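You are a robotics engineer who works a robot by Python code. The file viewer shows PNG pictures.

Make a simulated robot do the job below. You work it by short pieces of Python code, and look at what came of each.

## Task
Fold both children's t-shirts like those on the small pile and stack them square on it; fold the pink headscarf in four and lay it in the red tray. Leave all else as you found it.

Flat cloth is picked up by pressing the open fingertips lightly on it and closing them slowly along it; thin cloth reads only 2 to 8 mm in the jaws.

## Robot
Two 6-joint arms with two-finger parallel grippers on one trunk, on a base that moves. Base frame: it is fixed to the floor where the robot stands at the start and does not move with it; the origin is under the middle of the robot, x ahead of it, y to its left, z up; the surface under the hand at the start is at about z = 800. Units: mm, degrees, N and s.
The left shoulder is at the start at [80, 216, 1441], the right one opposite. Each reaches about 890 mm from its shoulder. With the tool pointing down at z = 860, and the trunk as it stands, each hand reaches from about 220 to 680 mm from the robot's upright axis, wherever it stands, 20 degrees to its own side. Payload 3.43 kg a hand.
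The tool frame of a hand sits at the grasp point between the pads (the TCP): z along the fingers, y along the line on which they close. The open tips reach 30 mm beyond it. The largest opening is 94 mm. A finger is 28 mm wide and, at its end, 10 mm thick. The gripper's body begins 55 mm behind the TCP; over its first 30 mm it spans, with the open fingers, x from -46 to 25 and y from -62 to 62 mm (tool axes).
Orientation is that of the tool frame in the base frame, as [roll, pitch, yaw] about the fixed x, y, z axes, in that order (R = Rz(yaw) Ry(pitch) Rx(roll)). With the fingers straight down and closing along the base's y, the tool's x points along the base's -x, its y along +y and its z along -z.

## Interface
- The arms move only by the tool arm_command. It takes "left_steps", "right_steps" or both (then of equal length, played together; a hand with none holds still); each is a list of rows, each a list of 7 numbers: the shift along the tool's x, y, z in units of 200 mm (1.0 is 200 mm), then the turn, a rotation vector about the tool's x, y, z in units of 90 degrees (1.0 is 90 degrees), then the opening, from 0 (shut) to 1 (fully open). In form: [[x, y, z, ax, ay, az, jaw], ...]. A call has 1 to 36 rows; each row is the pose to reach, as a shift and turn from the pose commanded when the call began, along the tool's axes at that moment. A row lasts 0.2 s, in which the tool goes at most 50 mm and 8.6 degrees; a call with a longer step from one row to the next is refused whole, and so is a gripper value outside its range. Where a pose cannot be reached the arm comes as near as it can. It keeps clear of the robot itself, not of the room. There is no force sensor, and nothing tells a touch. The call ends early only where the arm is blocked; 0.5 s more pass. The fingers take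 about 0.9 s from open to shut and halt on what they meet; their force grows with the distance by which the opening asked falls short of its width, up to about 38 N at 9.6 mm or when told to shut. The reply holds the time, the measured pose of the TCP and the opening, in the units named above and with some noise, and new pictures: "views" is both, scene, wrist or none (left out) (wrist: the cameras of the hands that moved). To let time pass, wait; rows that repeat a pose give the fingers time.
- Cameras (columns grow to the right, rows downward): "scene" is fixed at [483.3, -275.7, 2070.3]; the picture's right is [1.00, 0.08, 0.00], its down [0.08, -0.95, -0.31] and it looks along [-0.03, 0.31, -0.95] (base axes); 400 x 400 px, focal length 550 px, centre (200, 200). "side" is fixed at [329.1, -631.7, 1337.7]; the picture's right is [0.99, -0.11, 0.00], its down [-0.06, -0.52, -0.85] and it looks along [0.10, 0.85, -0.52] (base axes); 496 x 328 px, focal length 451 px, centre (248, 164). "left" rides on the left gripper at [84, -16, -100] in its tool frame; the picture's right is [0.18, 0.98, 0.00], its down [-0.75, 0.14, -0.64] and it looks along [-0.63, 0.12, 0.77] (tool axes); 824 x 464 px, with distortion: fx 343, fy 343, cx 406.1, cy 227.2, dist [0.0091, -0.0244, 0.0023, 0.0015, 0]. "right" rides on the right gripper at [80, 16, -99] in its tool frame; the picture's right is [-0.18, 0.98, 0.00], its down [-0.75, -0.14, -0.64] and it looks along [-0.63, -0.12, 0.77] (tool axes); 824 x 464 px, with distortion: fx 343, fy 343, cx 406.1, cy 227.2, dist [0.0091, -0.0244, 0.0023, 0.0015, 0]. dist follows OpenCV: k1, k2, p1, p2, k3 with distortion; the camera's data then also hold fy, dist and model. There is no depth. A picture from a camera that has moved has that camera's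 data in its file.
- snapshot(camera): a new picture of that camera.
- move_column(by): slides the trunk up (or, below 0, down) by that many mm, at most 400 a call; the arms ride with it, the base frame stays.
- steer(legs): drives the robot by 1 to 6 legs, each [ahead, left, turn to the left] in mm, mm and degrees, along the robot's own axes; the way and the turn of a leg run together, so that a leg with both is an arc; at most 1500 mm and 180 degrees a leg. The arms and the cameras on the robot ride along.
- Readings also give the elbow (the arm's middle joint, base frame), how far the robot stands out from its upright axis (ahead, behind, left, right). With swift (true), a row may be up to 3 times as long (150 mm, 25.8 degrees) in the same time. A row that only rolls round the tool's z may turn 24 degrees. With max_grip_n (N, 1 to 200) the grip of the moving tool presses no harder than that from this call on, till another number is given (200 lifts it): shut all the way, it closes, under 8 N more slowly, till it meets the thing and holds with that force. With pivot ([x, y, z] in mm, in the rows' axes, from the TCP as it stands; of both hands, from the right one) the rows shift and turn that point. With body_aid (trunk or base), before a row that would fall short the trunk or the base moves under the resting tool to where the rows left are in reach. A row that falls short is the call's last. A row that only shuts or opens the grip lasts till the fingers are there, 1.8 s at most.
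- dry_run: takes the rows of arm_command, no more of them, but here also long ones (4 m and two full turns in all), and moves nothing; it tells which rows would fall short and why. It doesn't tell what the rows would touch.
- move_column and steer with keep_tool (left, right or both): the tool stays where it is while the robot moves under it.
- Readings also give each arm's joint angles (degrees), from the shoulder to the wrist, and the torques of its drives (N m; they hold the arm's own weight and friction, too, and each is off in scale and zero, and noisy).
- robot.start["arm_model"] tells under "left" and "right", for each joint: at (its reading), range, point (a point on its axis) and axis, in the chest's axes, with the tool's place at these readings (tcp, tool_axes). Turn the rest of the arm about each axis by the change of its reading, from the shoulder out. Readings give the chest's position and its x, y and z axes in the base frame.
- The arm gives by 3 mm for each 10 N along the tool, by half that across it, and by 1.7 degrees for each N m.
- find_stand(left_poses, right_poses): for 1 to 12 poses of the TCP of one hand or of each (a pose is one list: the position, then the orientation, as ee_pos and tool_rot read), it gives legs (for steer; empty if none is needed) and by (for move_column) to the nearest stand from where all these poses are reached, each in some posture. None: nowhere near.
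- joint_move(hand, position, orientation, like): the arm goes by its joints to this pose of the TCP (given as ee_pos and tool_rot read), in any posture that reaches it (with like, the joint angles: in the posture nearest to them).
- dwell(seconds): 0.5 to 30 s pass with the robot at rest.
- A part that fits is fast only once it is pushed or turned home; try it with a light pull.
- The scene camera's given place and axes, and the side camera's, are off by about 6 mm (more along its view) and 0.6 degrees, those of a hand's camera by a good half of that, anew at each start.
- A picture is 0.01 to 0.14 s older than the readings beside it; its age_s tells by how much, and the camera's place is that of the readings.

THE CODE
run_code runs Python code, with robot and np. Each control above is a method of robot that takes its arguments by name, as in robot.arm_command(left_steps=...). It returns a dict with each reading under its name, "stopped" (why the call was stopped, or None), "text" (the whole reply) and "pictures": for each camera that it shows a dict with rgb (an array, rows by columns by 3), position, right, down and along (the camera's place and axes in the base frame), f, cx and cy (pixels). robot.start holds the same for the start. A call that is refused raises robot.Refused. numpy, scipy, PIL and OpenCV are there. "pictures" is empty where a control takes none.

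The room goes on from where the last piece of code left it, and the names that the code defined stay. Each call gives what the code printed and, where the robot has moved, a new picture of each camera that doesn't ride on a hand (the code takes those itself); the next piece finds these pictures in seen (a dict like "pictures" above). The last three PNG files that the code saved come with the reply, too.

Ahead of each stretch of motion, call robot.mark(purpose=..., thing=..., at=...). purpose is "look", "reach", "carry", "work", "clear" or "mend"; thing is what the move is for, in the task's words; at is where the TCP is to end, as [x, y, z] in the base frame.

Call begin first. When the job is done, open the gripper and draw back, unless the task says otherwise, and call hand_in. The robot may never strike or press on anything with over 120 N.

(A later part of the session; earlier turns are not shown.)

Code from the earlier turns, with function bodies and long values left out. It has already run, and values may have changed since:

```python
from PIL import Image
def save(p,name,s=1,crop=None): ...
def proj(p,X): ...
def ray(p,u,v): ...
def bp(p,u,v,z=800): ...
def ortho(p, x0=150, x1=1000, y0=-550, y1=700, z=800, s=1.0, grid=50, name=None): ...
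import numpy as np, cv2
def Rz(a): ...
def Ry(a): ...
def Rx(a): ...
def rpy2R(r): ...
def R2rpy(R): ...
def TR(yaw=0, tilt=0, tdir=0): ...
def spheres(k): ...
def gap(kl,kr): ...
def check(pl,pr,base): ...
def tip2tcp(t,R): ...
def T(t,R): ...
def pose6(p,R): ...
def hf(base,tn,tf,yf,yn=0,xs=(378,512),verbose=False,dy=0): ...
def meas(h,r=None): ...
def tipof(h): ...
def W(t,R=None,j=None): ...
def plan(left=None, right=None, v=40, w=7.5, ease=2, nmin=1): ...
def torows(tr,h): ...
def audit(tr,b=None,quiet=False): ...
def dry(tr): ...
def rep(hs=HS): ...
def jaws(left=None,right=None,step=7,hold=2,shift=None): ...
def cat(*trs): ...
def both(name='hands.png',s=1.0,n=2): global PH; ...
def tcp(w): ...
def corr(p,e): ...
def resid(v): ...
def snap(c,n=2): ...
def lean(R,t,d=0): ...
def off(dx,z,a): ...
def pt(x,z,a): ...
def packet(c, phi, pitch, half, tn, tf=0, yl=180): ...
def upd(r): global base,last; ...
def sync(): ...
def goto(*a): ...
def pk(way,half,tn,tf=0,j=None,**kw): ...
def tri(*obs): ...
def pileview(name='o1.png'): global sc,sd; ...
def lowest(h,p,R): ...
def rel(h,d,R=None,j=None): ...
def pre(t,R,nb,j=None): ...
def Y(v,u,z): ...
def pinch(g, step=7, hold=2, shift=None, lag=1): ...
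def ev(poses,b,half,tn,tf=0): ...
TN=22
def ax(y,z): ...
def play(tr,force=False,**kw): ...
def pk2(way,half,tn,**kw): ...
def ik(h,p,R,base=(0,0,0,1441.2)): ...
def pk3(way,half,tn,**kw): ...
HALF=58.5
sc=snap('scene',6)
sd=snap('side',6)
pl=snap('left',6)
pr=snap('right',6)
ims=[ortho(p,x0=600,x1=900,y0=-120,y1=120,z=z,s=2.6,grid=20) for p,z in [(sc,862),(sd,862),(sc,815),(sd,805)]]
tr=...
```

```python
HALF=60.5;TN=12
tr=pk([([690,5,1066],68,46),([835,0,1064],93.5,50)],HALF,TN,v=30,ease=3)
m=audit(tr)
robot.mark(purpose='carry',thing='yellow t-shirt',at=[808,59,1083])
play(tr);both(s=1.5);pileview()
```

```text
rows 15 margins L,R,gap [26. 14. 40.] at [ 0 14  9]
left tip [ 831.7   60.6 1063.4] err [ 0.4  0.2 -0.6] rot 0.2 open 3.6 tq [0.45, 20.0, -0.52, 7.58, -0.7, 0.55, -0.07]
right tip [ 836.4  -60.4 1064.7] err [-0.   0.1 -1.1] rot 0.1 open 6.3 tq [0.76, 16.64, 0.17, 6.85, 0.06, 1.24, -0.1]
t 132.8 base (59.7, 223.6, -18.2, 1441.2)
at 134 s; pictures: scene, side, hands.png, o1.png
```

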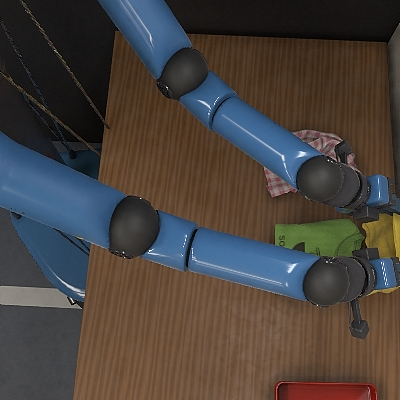

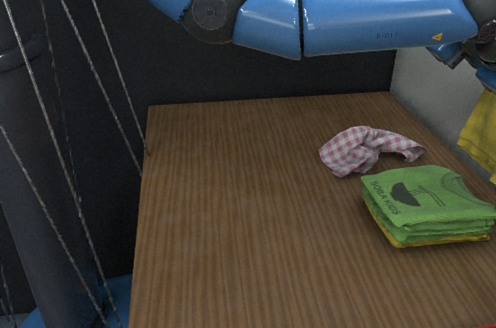

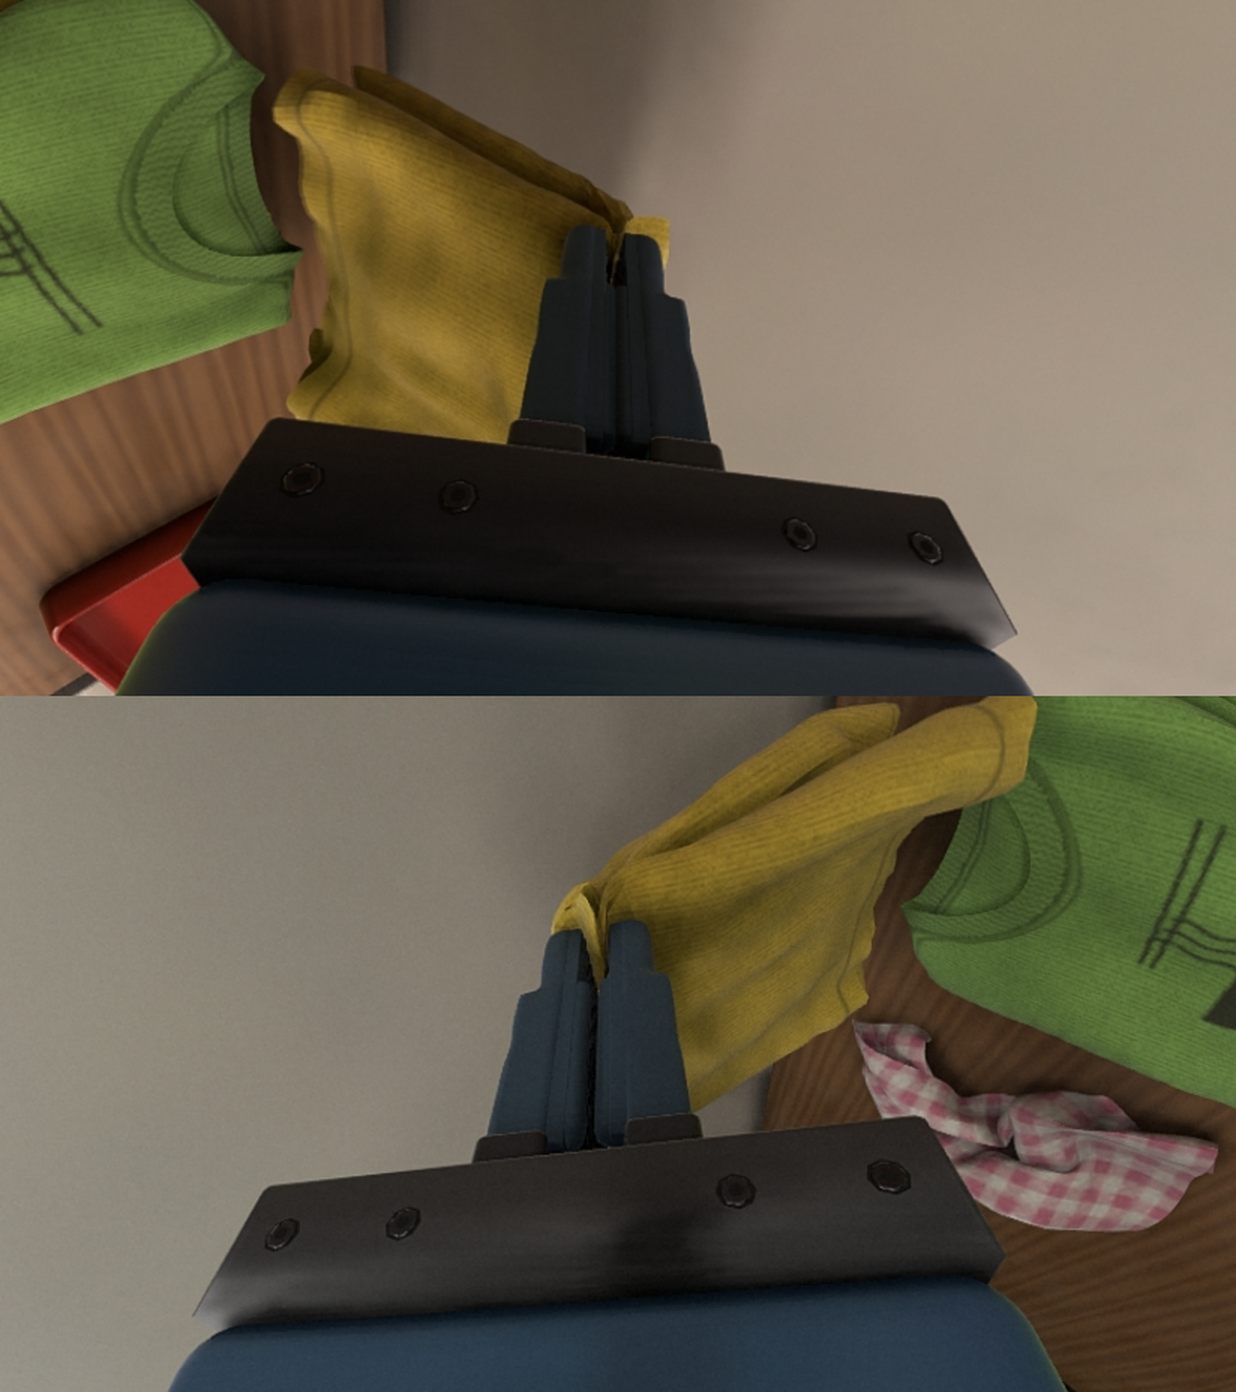

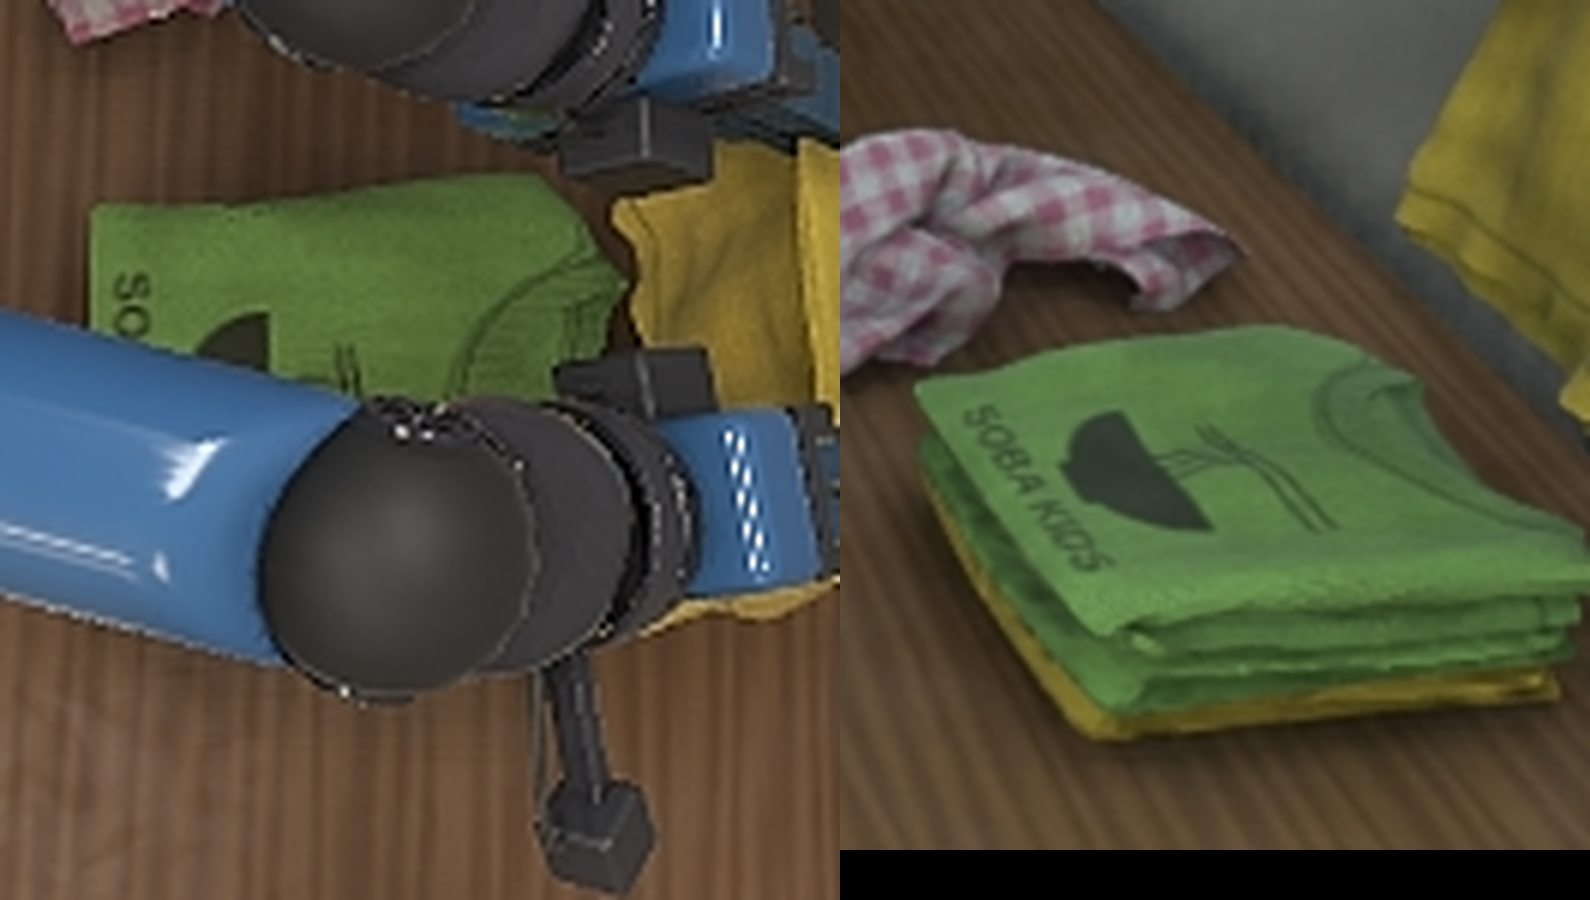

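```python
print(tri((PH['left'],182,72),(sc,362,224.7),(sd,457.6,143)))
print(tri((PH['left'],192.7,268.7),(PH['right'],685,55),(sd,490.4,180.4)))
print('mid',bp(PH['left'],218,185,912),bp(PH['right'],595,105,912))
print('collar',tri((PH['left'],236,45),(PH['left'],236,45)) if 0 else bp(PH['left'],236,45,895),bp(PH['right'],597,8,885))
```

```text
(array([804.8,  63.4, 921.9]), [6.1, 0.8, 0.7])
(array([788.2, -71.6, 929.2]), [5.5, 3.8, 2.0])
mid [824.66437359 -21.71056239 912.        ] [825.38471951 -15.4922408  912.        ]
collar [854.24640038  69.13805279 895.        ] [853.68280641 -59.16072158 885.        ]
at 134 s; pictures: none, as the robot has not moved
```

```python
tr=pk([([852,2,1030],93.5,50),([852,2,1003],93.5,50),([818,1,992],93.5,50),([772,-2,968],93.5,52),([722,-5,926],93.5,54)],HALF,TN,v=18,ease=2)
m=audit(tr)
robot.mark(purpose='carry',thing='yellow t-shirt',at=[694,54,944])
play(tr);both(s=1.5);pileview()
ortho(sc,x0=600,x1=900,y0=-120,y1=120,z=880,s=3,grid=20,name='o2.png');
```

```text
rows 15 margins L,R,gap [13. -5. 42.] at [4 4 7]
left tip [718.6  55.3 926. ] err [ 0.2 -0.2 -0. ] rot 0.2 open 3.6 tq [0.18, 16.2, -0.57, 6.96, -0.69, 0.24, -0.08]
right tip [722.7 -65.4 927.1] err [-0.5  0.2 -0.5] rot 0.5 open 6.3 tq [0.46, 11.94, -0.27, 6.9, 0.26, 1.04, -0.12]
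t 137.4 base (59.6, 223.7, -18.2, 1441.0)
at 137 s; pictures: scene, side, hands.png, o1.png, o2.png
```

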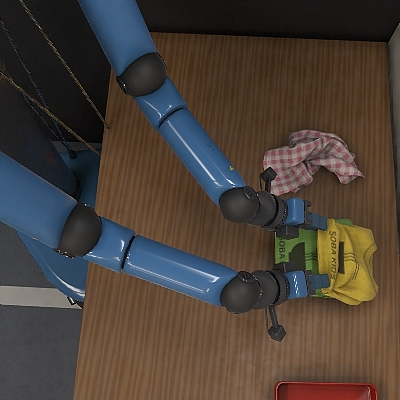

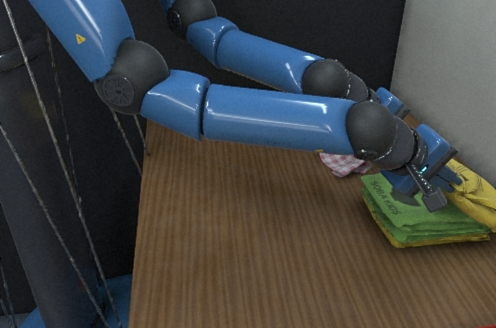

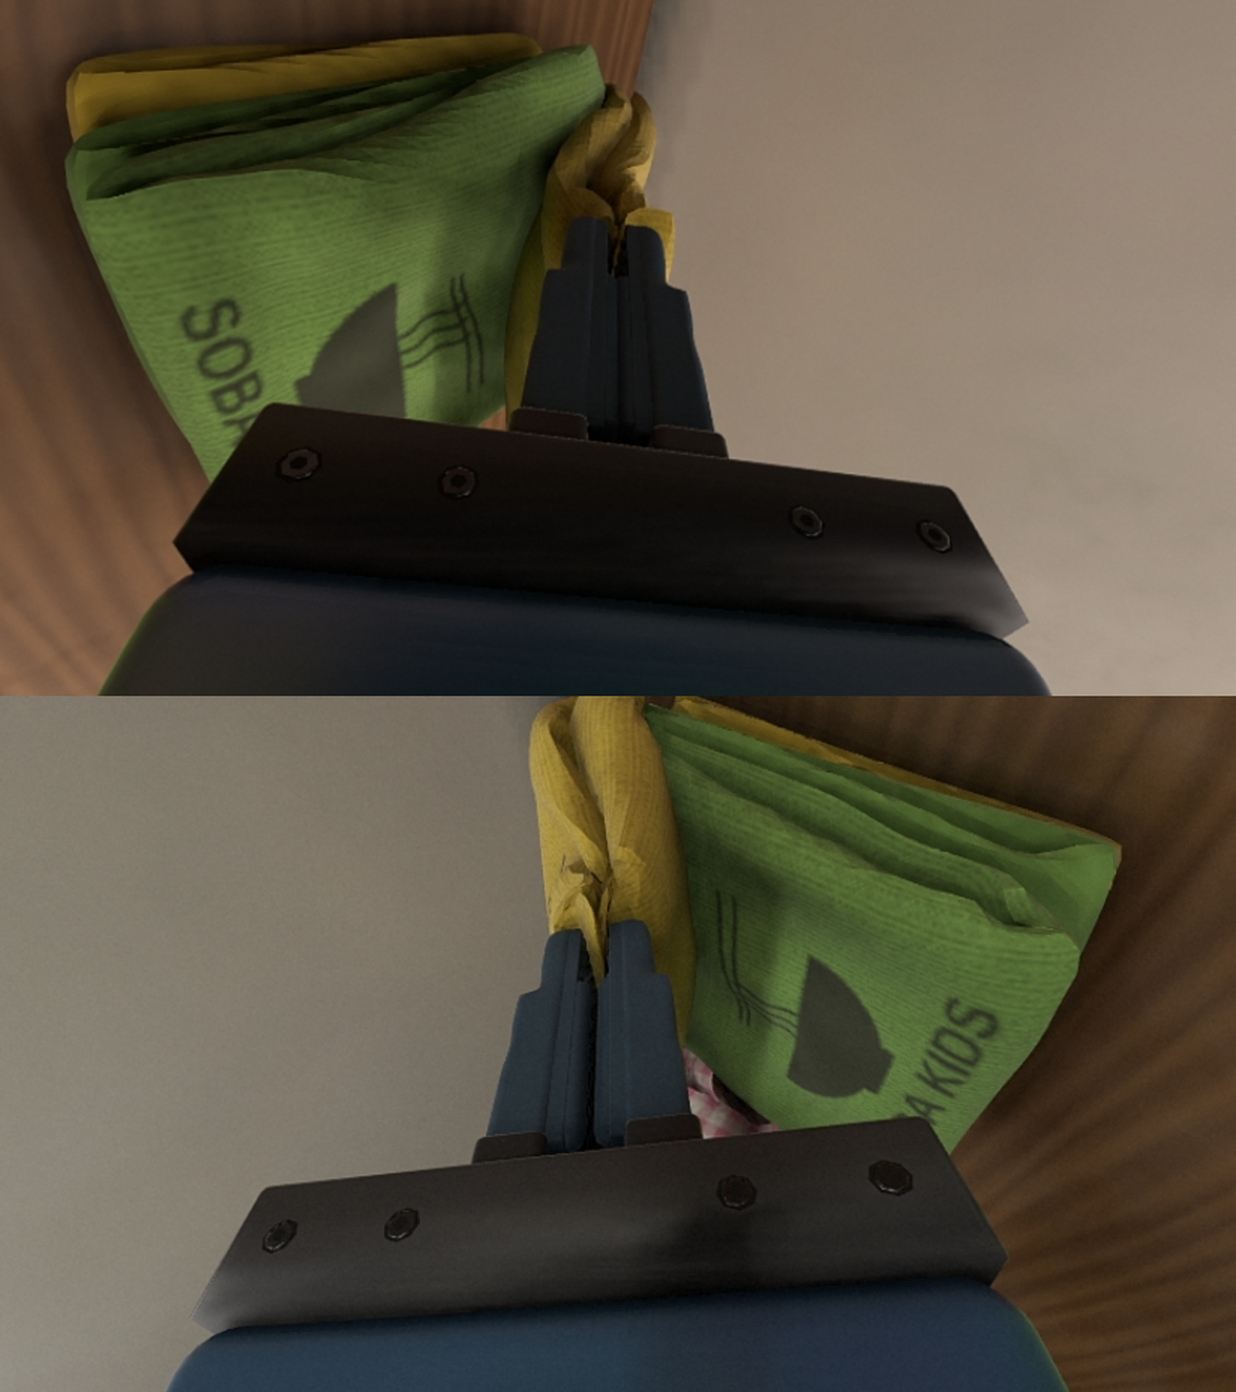

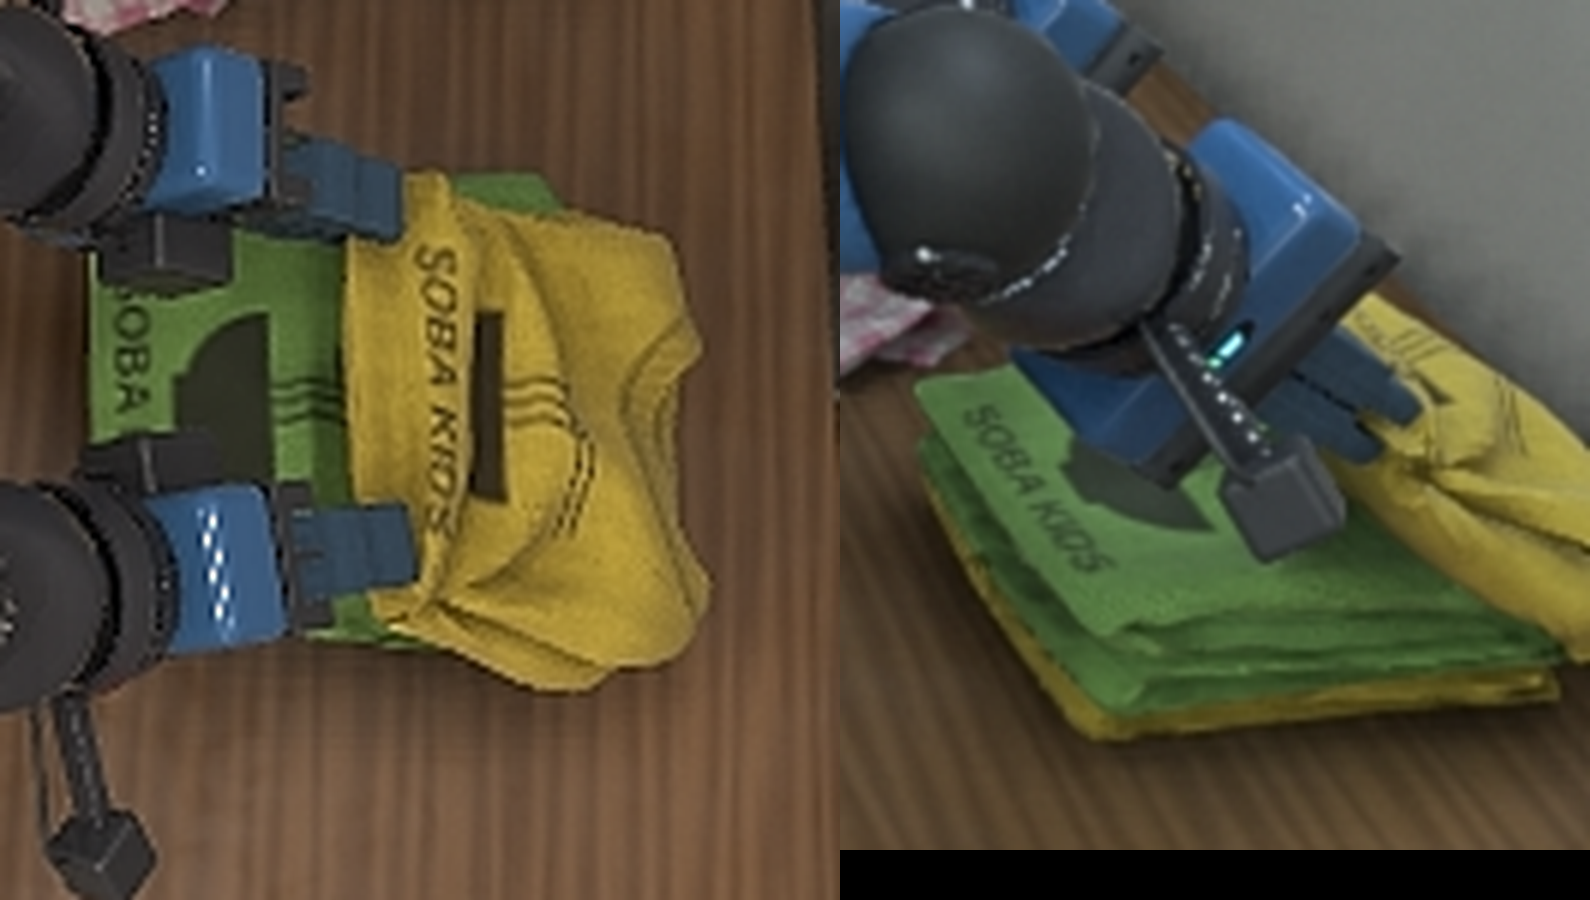

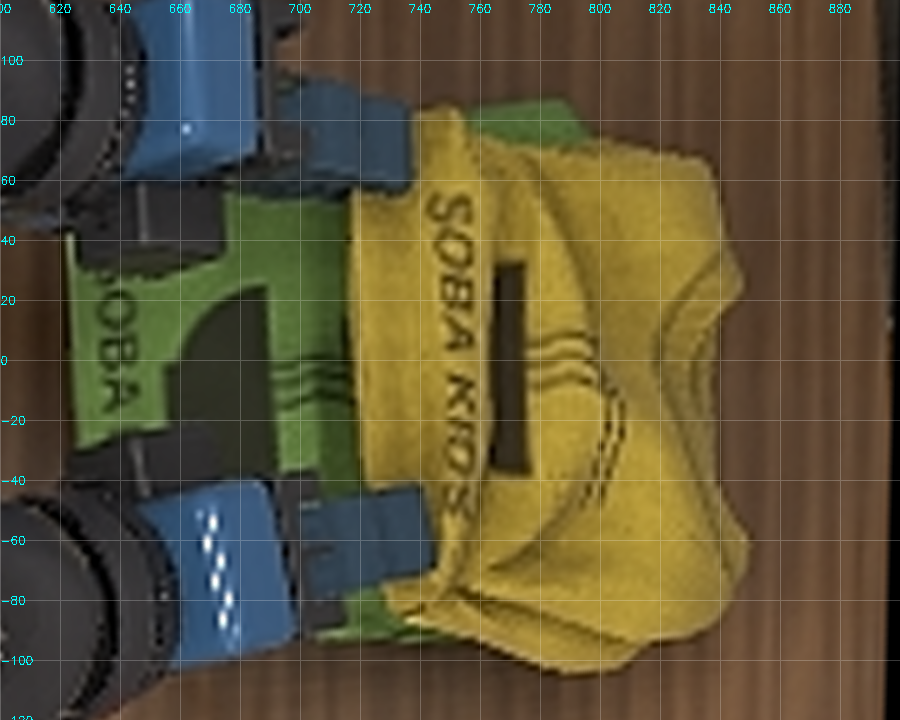

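```python
tr=pk([([680,-5,896],93.5,55),([646,-6,882],93.5,56)],HALF,TN,v=14,ease=2)
m=audit(tr)
robot.mark(purpose='carry',thing='yellow t-shirt',at=[617,53,899])
play(tr);both(s=1.5);pileview()
ortho(sc,x0=600,x1=900,y0=-120,y1=120,z=880,s=3,grid=20,name='o2.png');
```

```text
rows 9 margins L,R,gap [21. 30. 42.] at [8 0 2]
left tip [642.9  54.8 881.9] err [0.6 0.3 0. ] rot 0.4 open 3.6 tq [0.35, 13.31, -0.55, 7.04, -0.73, 0.13, -0.07]
right tip [646.4 -65.9 882.3] err [-0.8  0.6 -1.2] rot 0.3 open 6.3 tq [0.98, 8.92, 0.04, 6.69, 0.3, 0.75, -0.15]
t 139.7 base (59.8, 223.9, -18.2, 1441.0)
at 140 s; pictures: scene, side, hands.png, o1.png, o2.png
```

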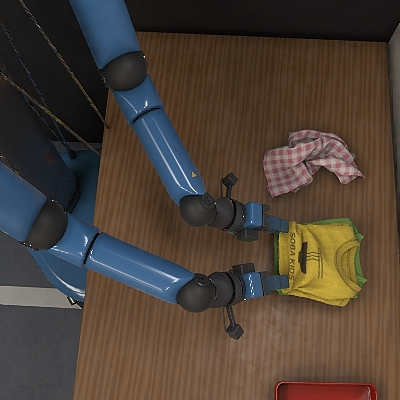

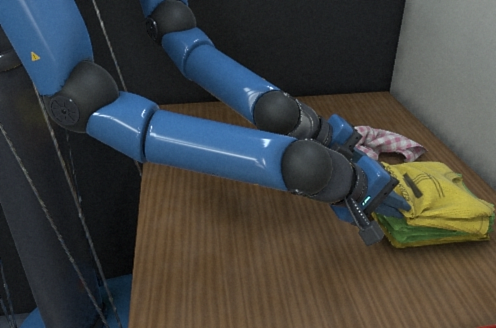

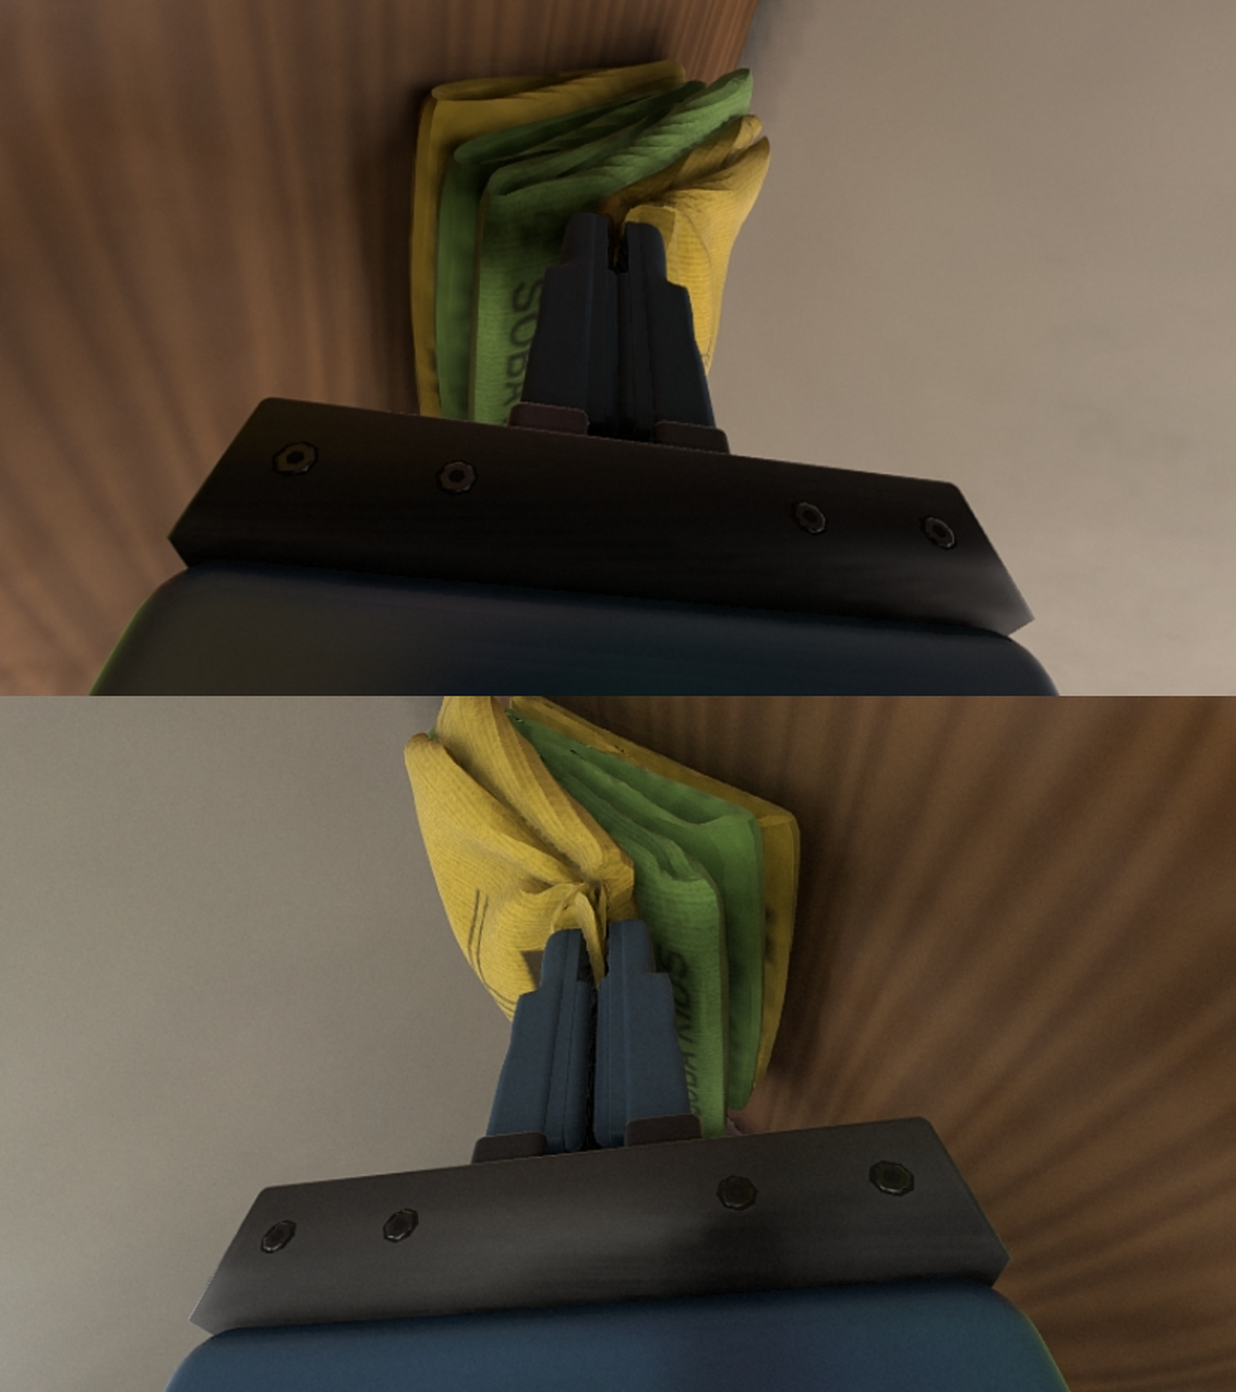

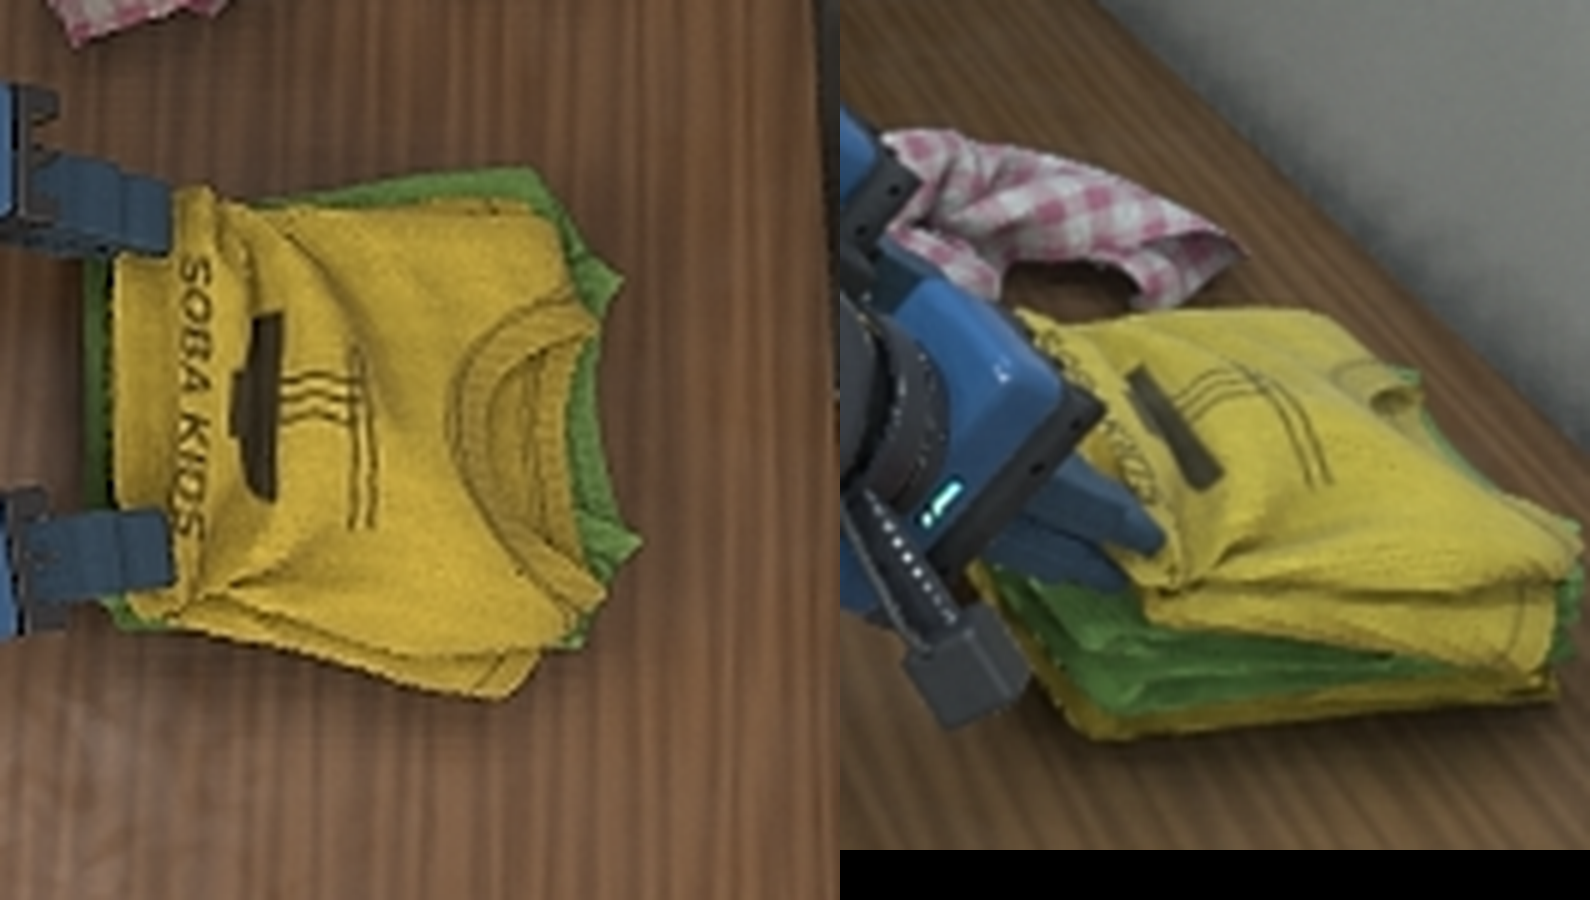

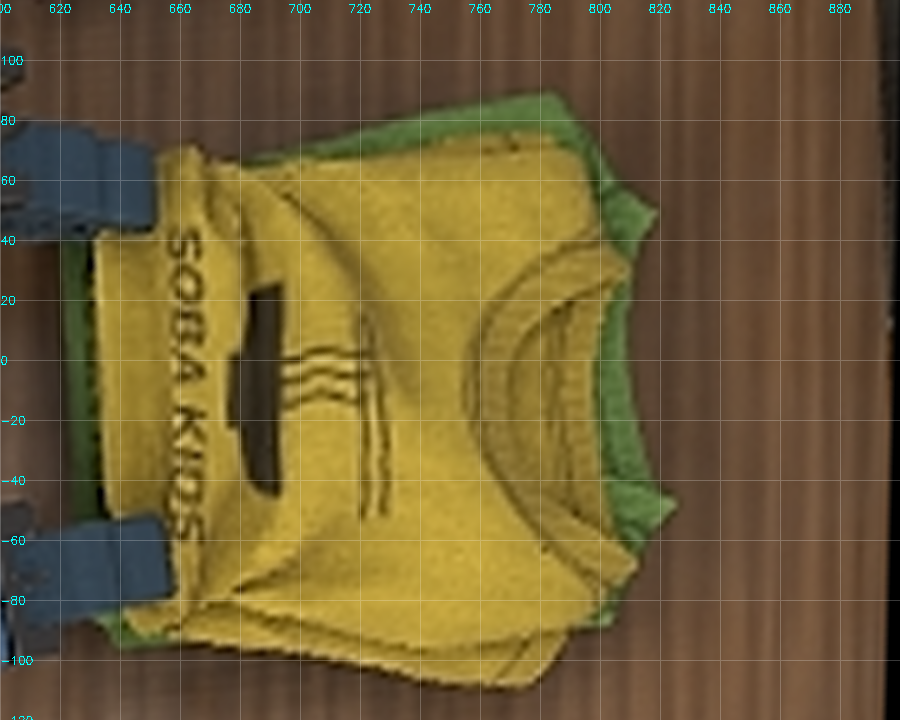

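```python
TN=15
tr=pk([([690,-5,908],93.5,55),([760,-2,968],94,52),([822,2,1025],95.5,50),([845,6,1052],96.5,51)],HALF,TN,v=28,ease=2)
m=audit(tr)
robot.mark(purpose='mend',thing='yellow t-shirt',at=[815,63,1071])
play(tr);both(s=1.5);pileview()
```

```text
rows 12 margins L,R,gap [22.  2. 44.] at [ 0 11  0]
left tip [ 838.7   66.8 1051.6] err [ 0.6  0.7 -0.4] rot 0.1 open 3.6 tq [0.25, 20.25, -0.53, 7.8, -0.83, 0.6, 0.02]
right tip [ 848.7  -54.  1053.5] err [-0.3  0.4 -0.7] rot 0.3 open 6.3 tq [0.87, 16.94, -0.12, 6.55, 0.26, 0.97, -0.07]
t 142.7 base (59.8, 223.8, -18.2, 1441.0)
at 144 s; pictures: scene, side, hands.png, o1.png
```

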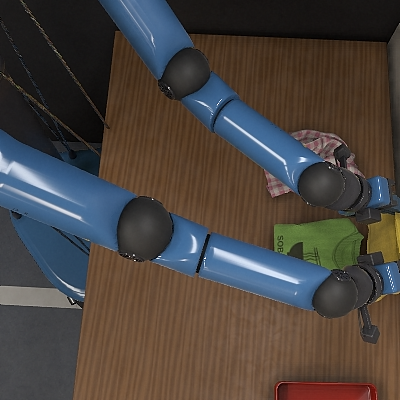

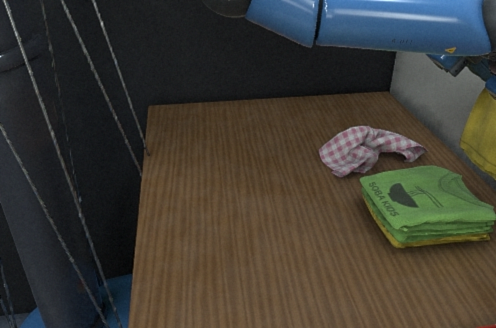

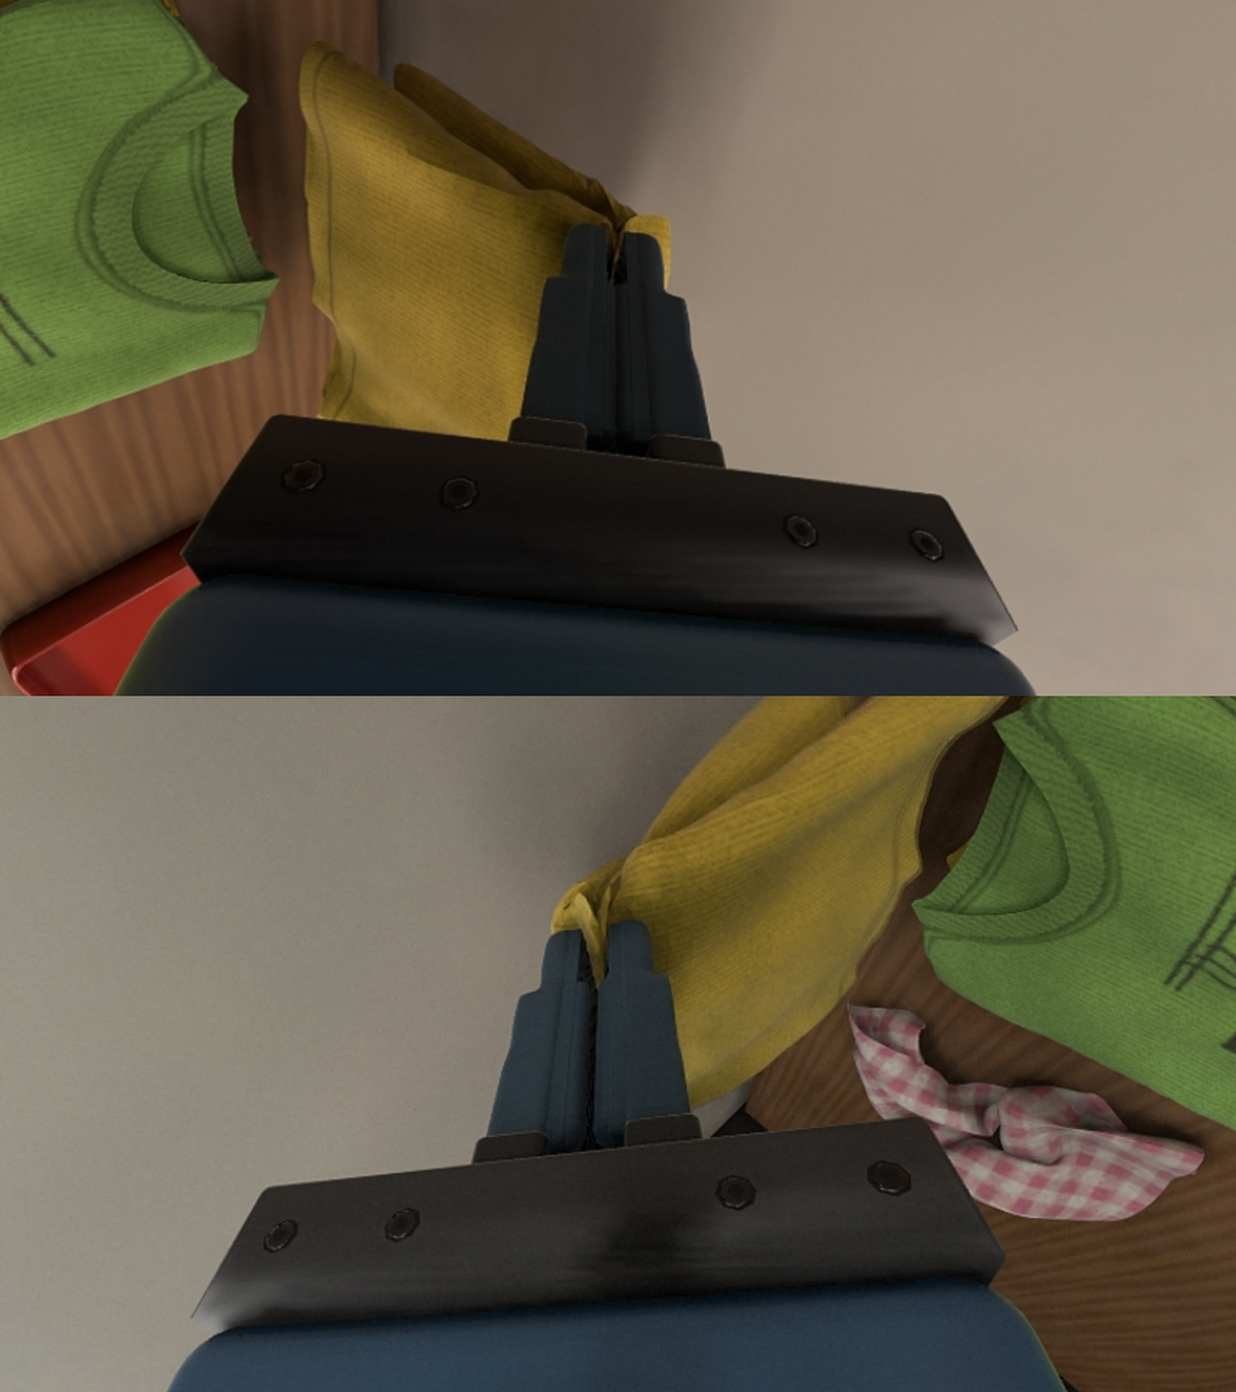

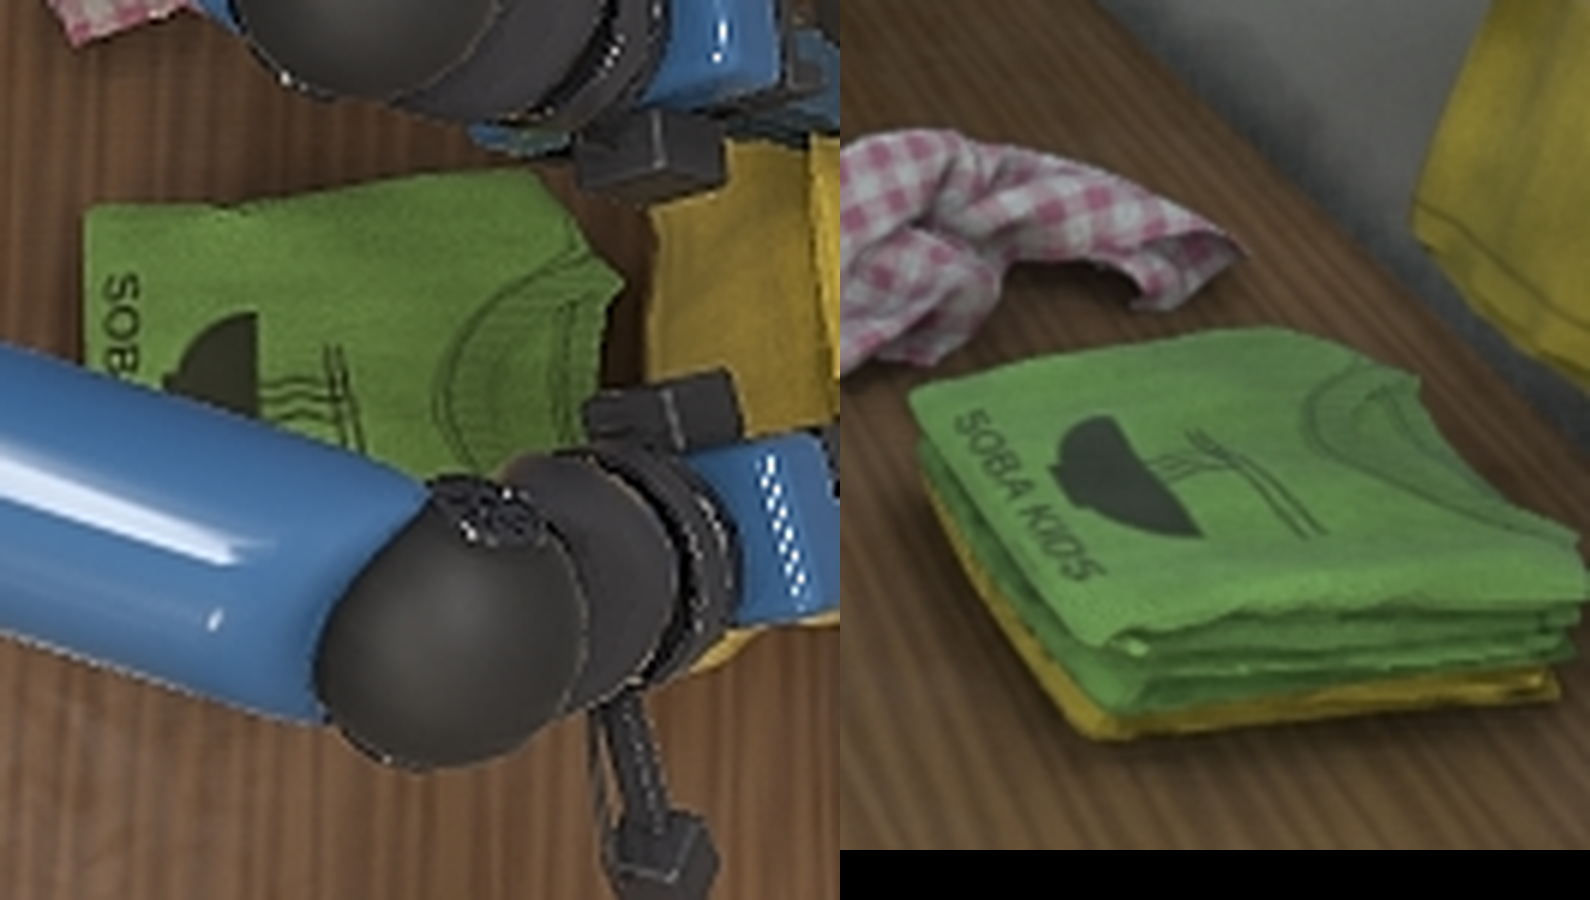

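```python
print(tri((PH['left'],204,45),(sd,460.6,147)), bp(PH['left'],210,27,905).round())
print('right corner',bp(sc,375,301.7,905).round(),bp(PH['right'],668,2,905).round(),bp(PH['left'],215,276,905).round())
print('mid',bp(PH['left'],208,170,903).round(),bp(sc,368,245,903).round())
print('collar left',bp(PH['left'],265,43,890).round())
```

```text
(array([828.9,  81.5, 902.4]), [8.8, 2.3]) [836.  90. 905.]
right corner [835. -97. 905.] [823. -75. 905.] [ 830. -100.  905.]
mid [831.  -0. 903.] [821.  25. 903.]
collar left [881.  80. 890.]
at 144 s; pictures: none, as the robot has not moved
```

```python
import inspect
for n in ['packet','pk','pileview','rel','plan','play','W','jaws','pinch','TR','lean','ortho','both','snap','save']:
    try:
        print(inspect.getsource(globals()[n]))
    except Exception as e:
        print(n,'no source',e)
print(tipof('left'),tipof('right'),HALF,TN,base)
sc,sd=pileview()
```

```text
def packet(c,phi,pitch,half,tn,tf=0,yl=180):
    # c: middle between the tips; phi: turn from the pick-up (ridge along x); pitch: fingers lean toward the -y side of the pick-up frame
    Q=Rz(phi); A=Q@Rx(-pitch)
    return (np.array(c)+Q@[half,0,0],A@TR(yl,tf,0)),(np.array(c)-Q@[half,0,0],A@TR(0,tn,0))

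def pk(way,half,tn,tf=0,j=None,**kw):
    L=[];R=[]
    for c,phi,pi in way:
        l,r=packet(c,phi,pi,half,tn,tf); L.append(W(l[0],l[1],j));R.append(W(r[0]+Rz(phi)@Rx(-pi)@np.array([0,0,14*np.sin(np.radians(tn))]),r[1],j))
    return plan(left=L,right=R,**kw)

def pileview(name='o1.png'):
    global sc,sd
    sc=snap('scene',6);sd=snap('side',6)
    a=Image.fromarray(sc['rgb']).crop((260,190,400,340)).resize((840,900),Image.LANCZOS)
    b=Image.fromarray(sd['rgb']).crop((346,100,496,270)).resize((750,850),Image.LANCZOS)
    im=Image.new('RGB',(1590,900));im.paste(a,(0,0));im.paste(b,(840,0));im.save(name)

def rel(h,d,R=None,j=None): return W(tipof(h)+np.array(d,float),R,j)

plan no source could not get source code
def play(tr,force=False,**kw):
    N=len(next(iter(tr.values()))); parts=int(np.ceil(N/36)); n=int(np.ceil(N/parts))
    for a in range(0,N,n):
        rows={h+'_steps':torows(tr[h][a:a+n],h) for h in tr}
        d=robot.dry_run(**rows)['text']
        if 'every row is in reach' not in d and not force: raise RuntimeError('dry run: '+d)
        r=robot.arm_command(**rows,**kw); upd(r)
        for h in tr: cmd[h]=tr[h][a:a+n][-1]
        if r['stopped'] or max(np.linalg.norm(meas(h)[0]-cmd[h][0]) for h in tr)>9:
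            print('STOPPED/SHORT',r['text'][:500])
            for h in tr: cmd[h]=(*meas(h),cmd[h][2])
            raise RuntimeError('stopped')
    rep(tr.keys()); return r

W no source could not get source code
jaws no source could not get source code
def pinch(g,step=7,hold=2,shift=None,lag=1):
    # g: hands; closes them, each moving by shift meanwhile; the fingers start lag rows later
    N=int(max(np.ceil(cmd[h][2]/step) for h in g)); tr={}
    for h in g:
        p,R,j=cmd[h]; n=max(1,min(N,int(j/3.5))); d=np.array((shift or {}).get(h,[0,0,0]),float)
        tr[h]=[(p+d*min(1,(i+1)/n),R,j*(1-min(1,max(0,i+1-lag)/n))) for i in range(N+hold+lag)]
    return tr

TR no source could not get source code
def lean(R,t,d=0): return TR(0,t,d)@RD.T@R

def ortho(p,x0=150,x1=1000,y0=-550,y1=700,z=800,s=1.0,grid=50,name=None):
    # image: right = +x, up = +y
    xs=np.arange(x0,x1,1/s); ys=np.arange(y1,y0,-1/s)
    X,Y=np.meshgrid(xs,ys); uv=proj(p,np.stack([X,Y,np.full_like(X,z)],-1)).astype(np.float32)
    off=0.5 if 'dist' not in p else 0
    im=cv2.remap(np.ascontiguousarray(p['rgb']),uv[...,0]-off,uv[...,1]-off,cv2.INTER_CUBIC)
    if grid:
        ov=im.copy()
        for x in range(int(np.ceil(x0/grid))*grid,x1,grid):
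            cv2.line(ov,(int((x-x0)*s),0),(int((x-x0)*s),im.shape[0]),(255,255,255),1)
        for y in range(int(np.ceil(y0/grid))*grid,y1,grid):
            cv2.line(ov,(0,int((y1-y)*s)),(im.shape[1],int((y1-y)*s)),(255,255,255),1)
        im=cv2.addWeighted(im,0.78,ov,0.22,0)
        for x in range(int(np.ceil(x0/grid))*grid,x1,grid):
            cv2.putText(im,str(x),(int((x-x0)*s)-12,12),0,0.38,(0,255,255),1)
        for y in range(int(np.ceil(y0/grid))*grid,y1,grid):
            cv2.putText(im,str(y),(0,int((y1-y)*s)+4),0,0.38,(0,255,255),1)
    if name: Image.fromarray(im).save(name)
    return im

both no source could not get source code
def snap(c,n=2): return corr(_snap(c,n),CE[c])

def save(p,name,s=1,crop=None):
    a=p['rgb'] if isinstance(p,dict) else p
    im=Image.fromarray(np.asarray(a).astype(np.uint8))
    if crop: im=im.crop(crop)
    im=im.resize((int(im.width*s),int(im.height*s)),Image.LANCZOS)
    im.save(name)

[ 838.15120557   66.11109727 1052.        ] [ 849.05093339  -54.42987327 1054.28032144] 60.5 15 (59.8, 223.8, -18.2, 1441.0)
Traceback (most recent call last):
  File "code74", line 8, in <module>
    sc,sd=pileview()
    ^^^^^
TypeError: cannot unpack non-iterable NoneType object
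at 144 s; pictures: o1.png
```

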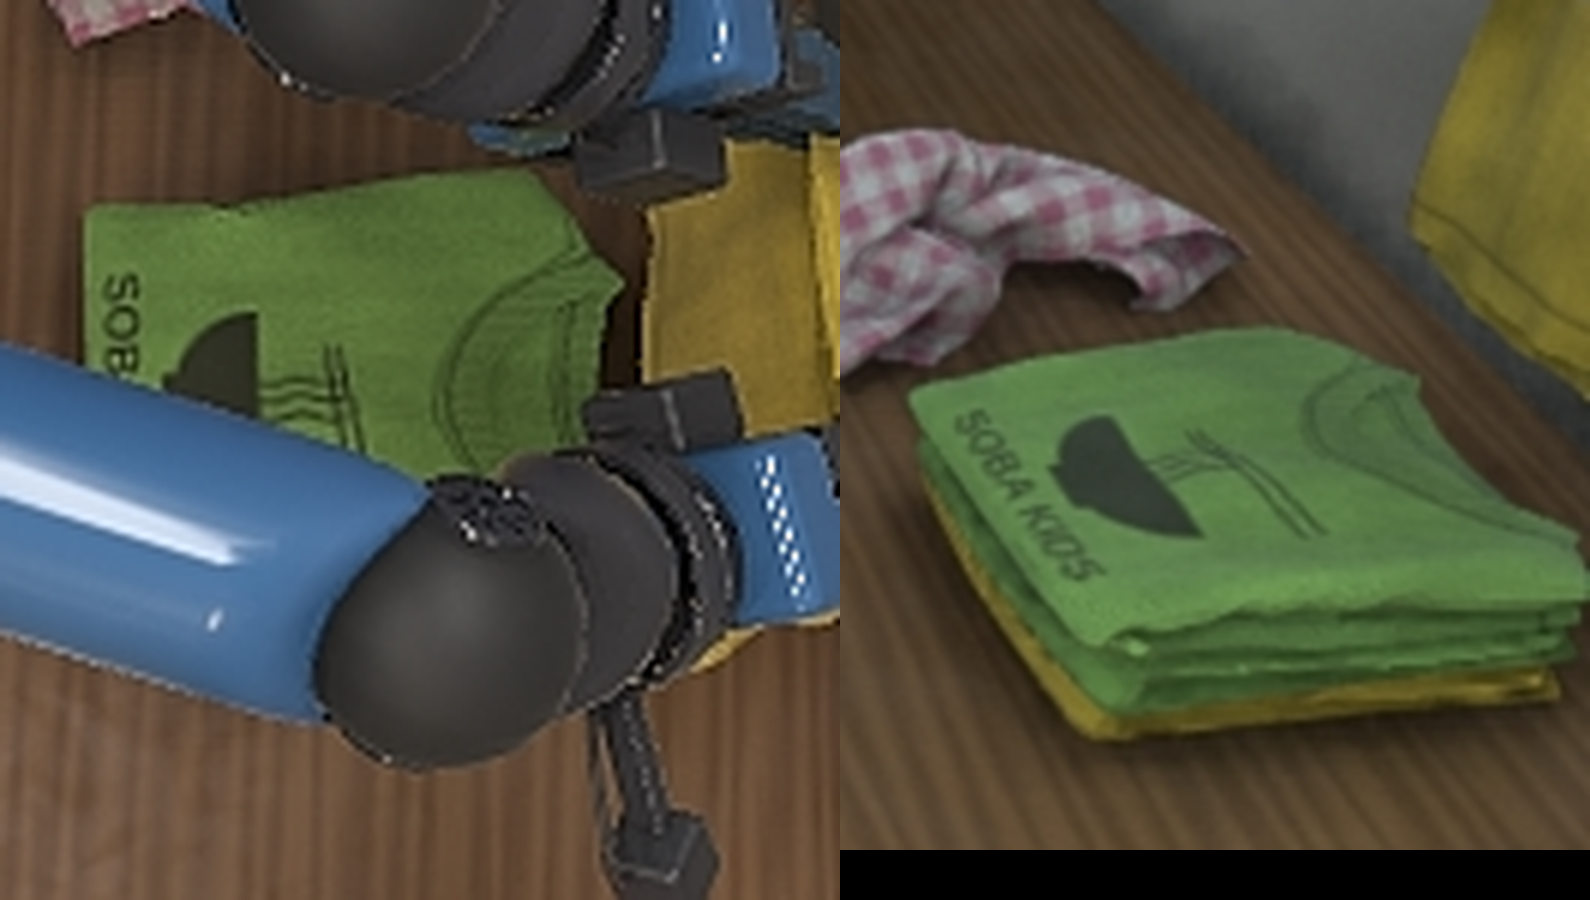

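```python
save(sd,'o1.png',3)
pl=snap('left',3);pr=snap('right',3)
im=np.vstack([pl['rgb'],pr['rgb']]);save(im,'o2.png',1.3)
save(sc,'o3.png',2.5)
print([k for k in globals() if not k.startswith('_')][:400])
```

```text
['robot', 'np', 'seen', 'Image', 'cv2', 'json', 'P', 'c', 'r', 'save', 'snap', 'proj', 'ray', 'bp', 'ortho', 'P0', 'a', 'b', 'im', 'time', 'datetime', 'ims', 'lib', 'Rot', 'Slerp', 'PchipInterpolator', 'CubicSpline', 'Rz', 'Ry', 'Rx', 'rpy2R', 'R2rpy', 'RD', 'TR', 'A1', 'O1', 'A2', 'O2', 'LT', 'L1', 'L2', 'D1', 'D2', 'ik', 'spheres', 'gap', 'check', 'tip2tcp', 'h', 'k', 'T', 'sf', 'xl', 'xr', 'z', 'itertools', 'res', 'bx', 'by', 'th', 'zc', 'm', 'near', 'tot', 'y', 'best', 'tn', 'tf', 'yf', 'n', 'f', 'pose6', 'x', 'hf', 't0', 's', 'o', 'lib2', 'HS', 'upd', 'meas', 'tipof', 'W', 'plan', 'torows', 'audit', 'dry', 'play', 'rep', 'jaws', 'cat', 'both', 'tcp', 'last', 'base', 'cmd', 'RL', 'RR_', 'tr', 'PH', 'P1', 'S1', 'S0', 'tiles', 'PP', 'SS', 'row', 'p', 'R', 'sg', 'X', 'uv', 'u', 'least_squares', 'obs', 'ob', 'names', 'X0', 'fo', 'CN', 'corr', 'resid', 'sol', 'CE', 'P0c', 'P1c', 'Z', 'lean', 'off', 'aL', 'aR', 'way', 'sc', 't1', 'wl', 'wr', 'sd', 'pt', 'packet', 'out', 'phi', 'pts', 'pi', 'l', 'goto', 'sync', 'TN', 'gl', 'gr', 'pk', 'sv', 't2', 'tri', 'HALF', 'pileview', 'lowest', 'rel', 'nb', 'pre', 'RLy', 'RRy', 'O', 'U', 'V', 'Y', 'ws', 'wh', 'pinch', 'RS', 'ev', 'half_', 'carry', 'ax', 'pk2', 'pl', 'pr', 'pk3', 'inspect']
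at 144 s; pictures: o1.png, o2.png, o3.png
```

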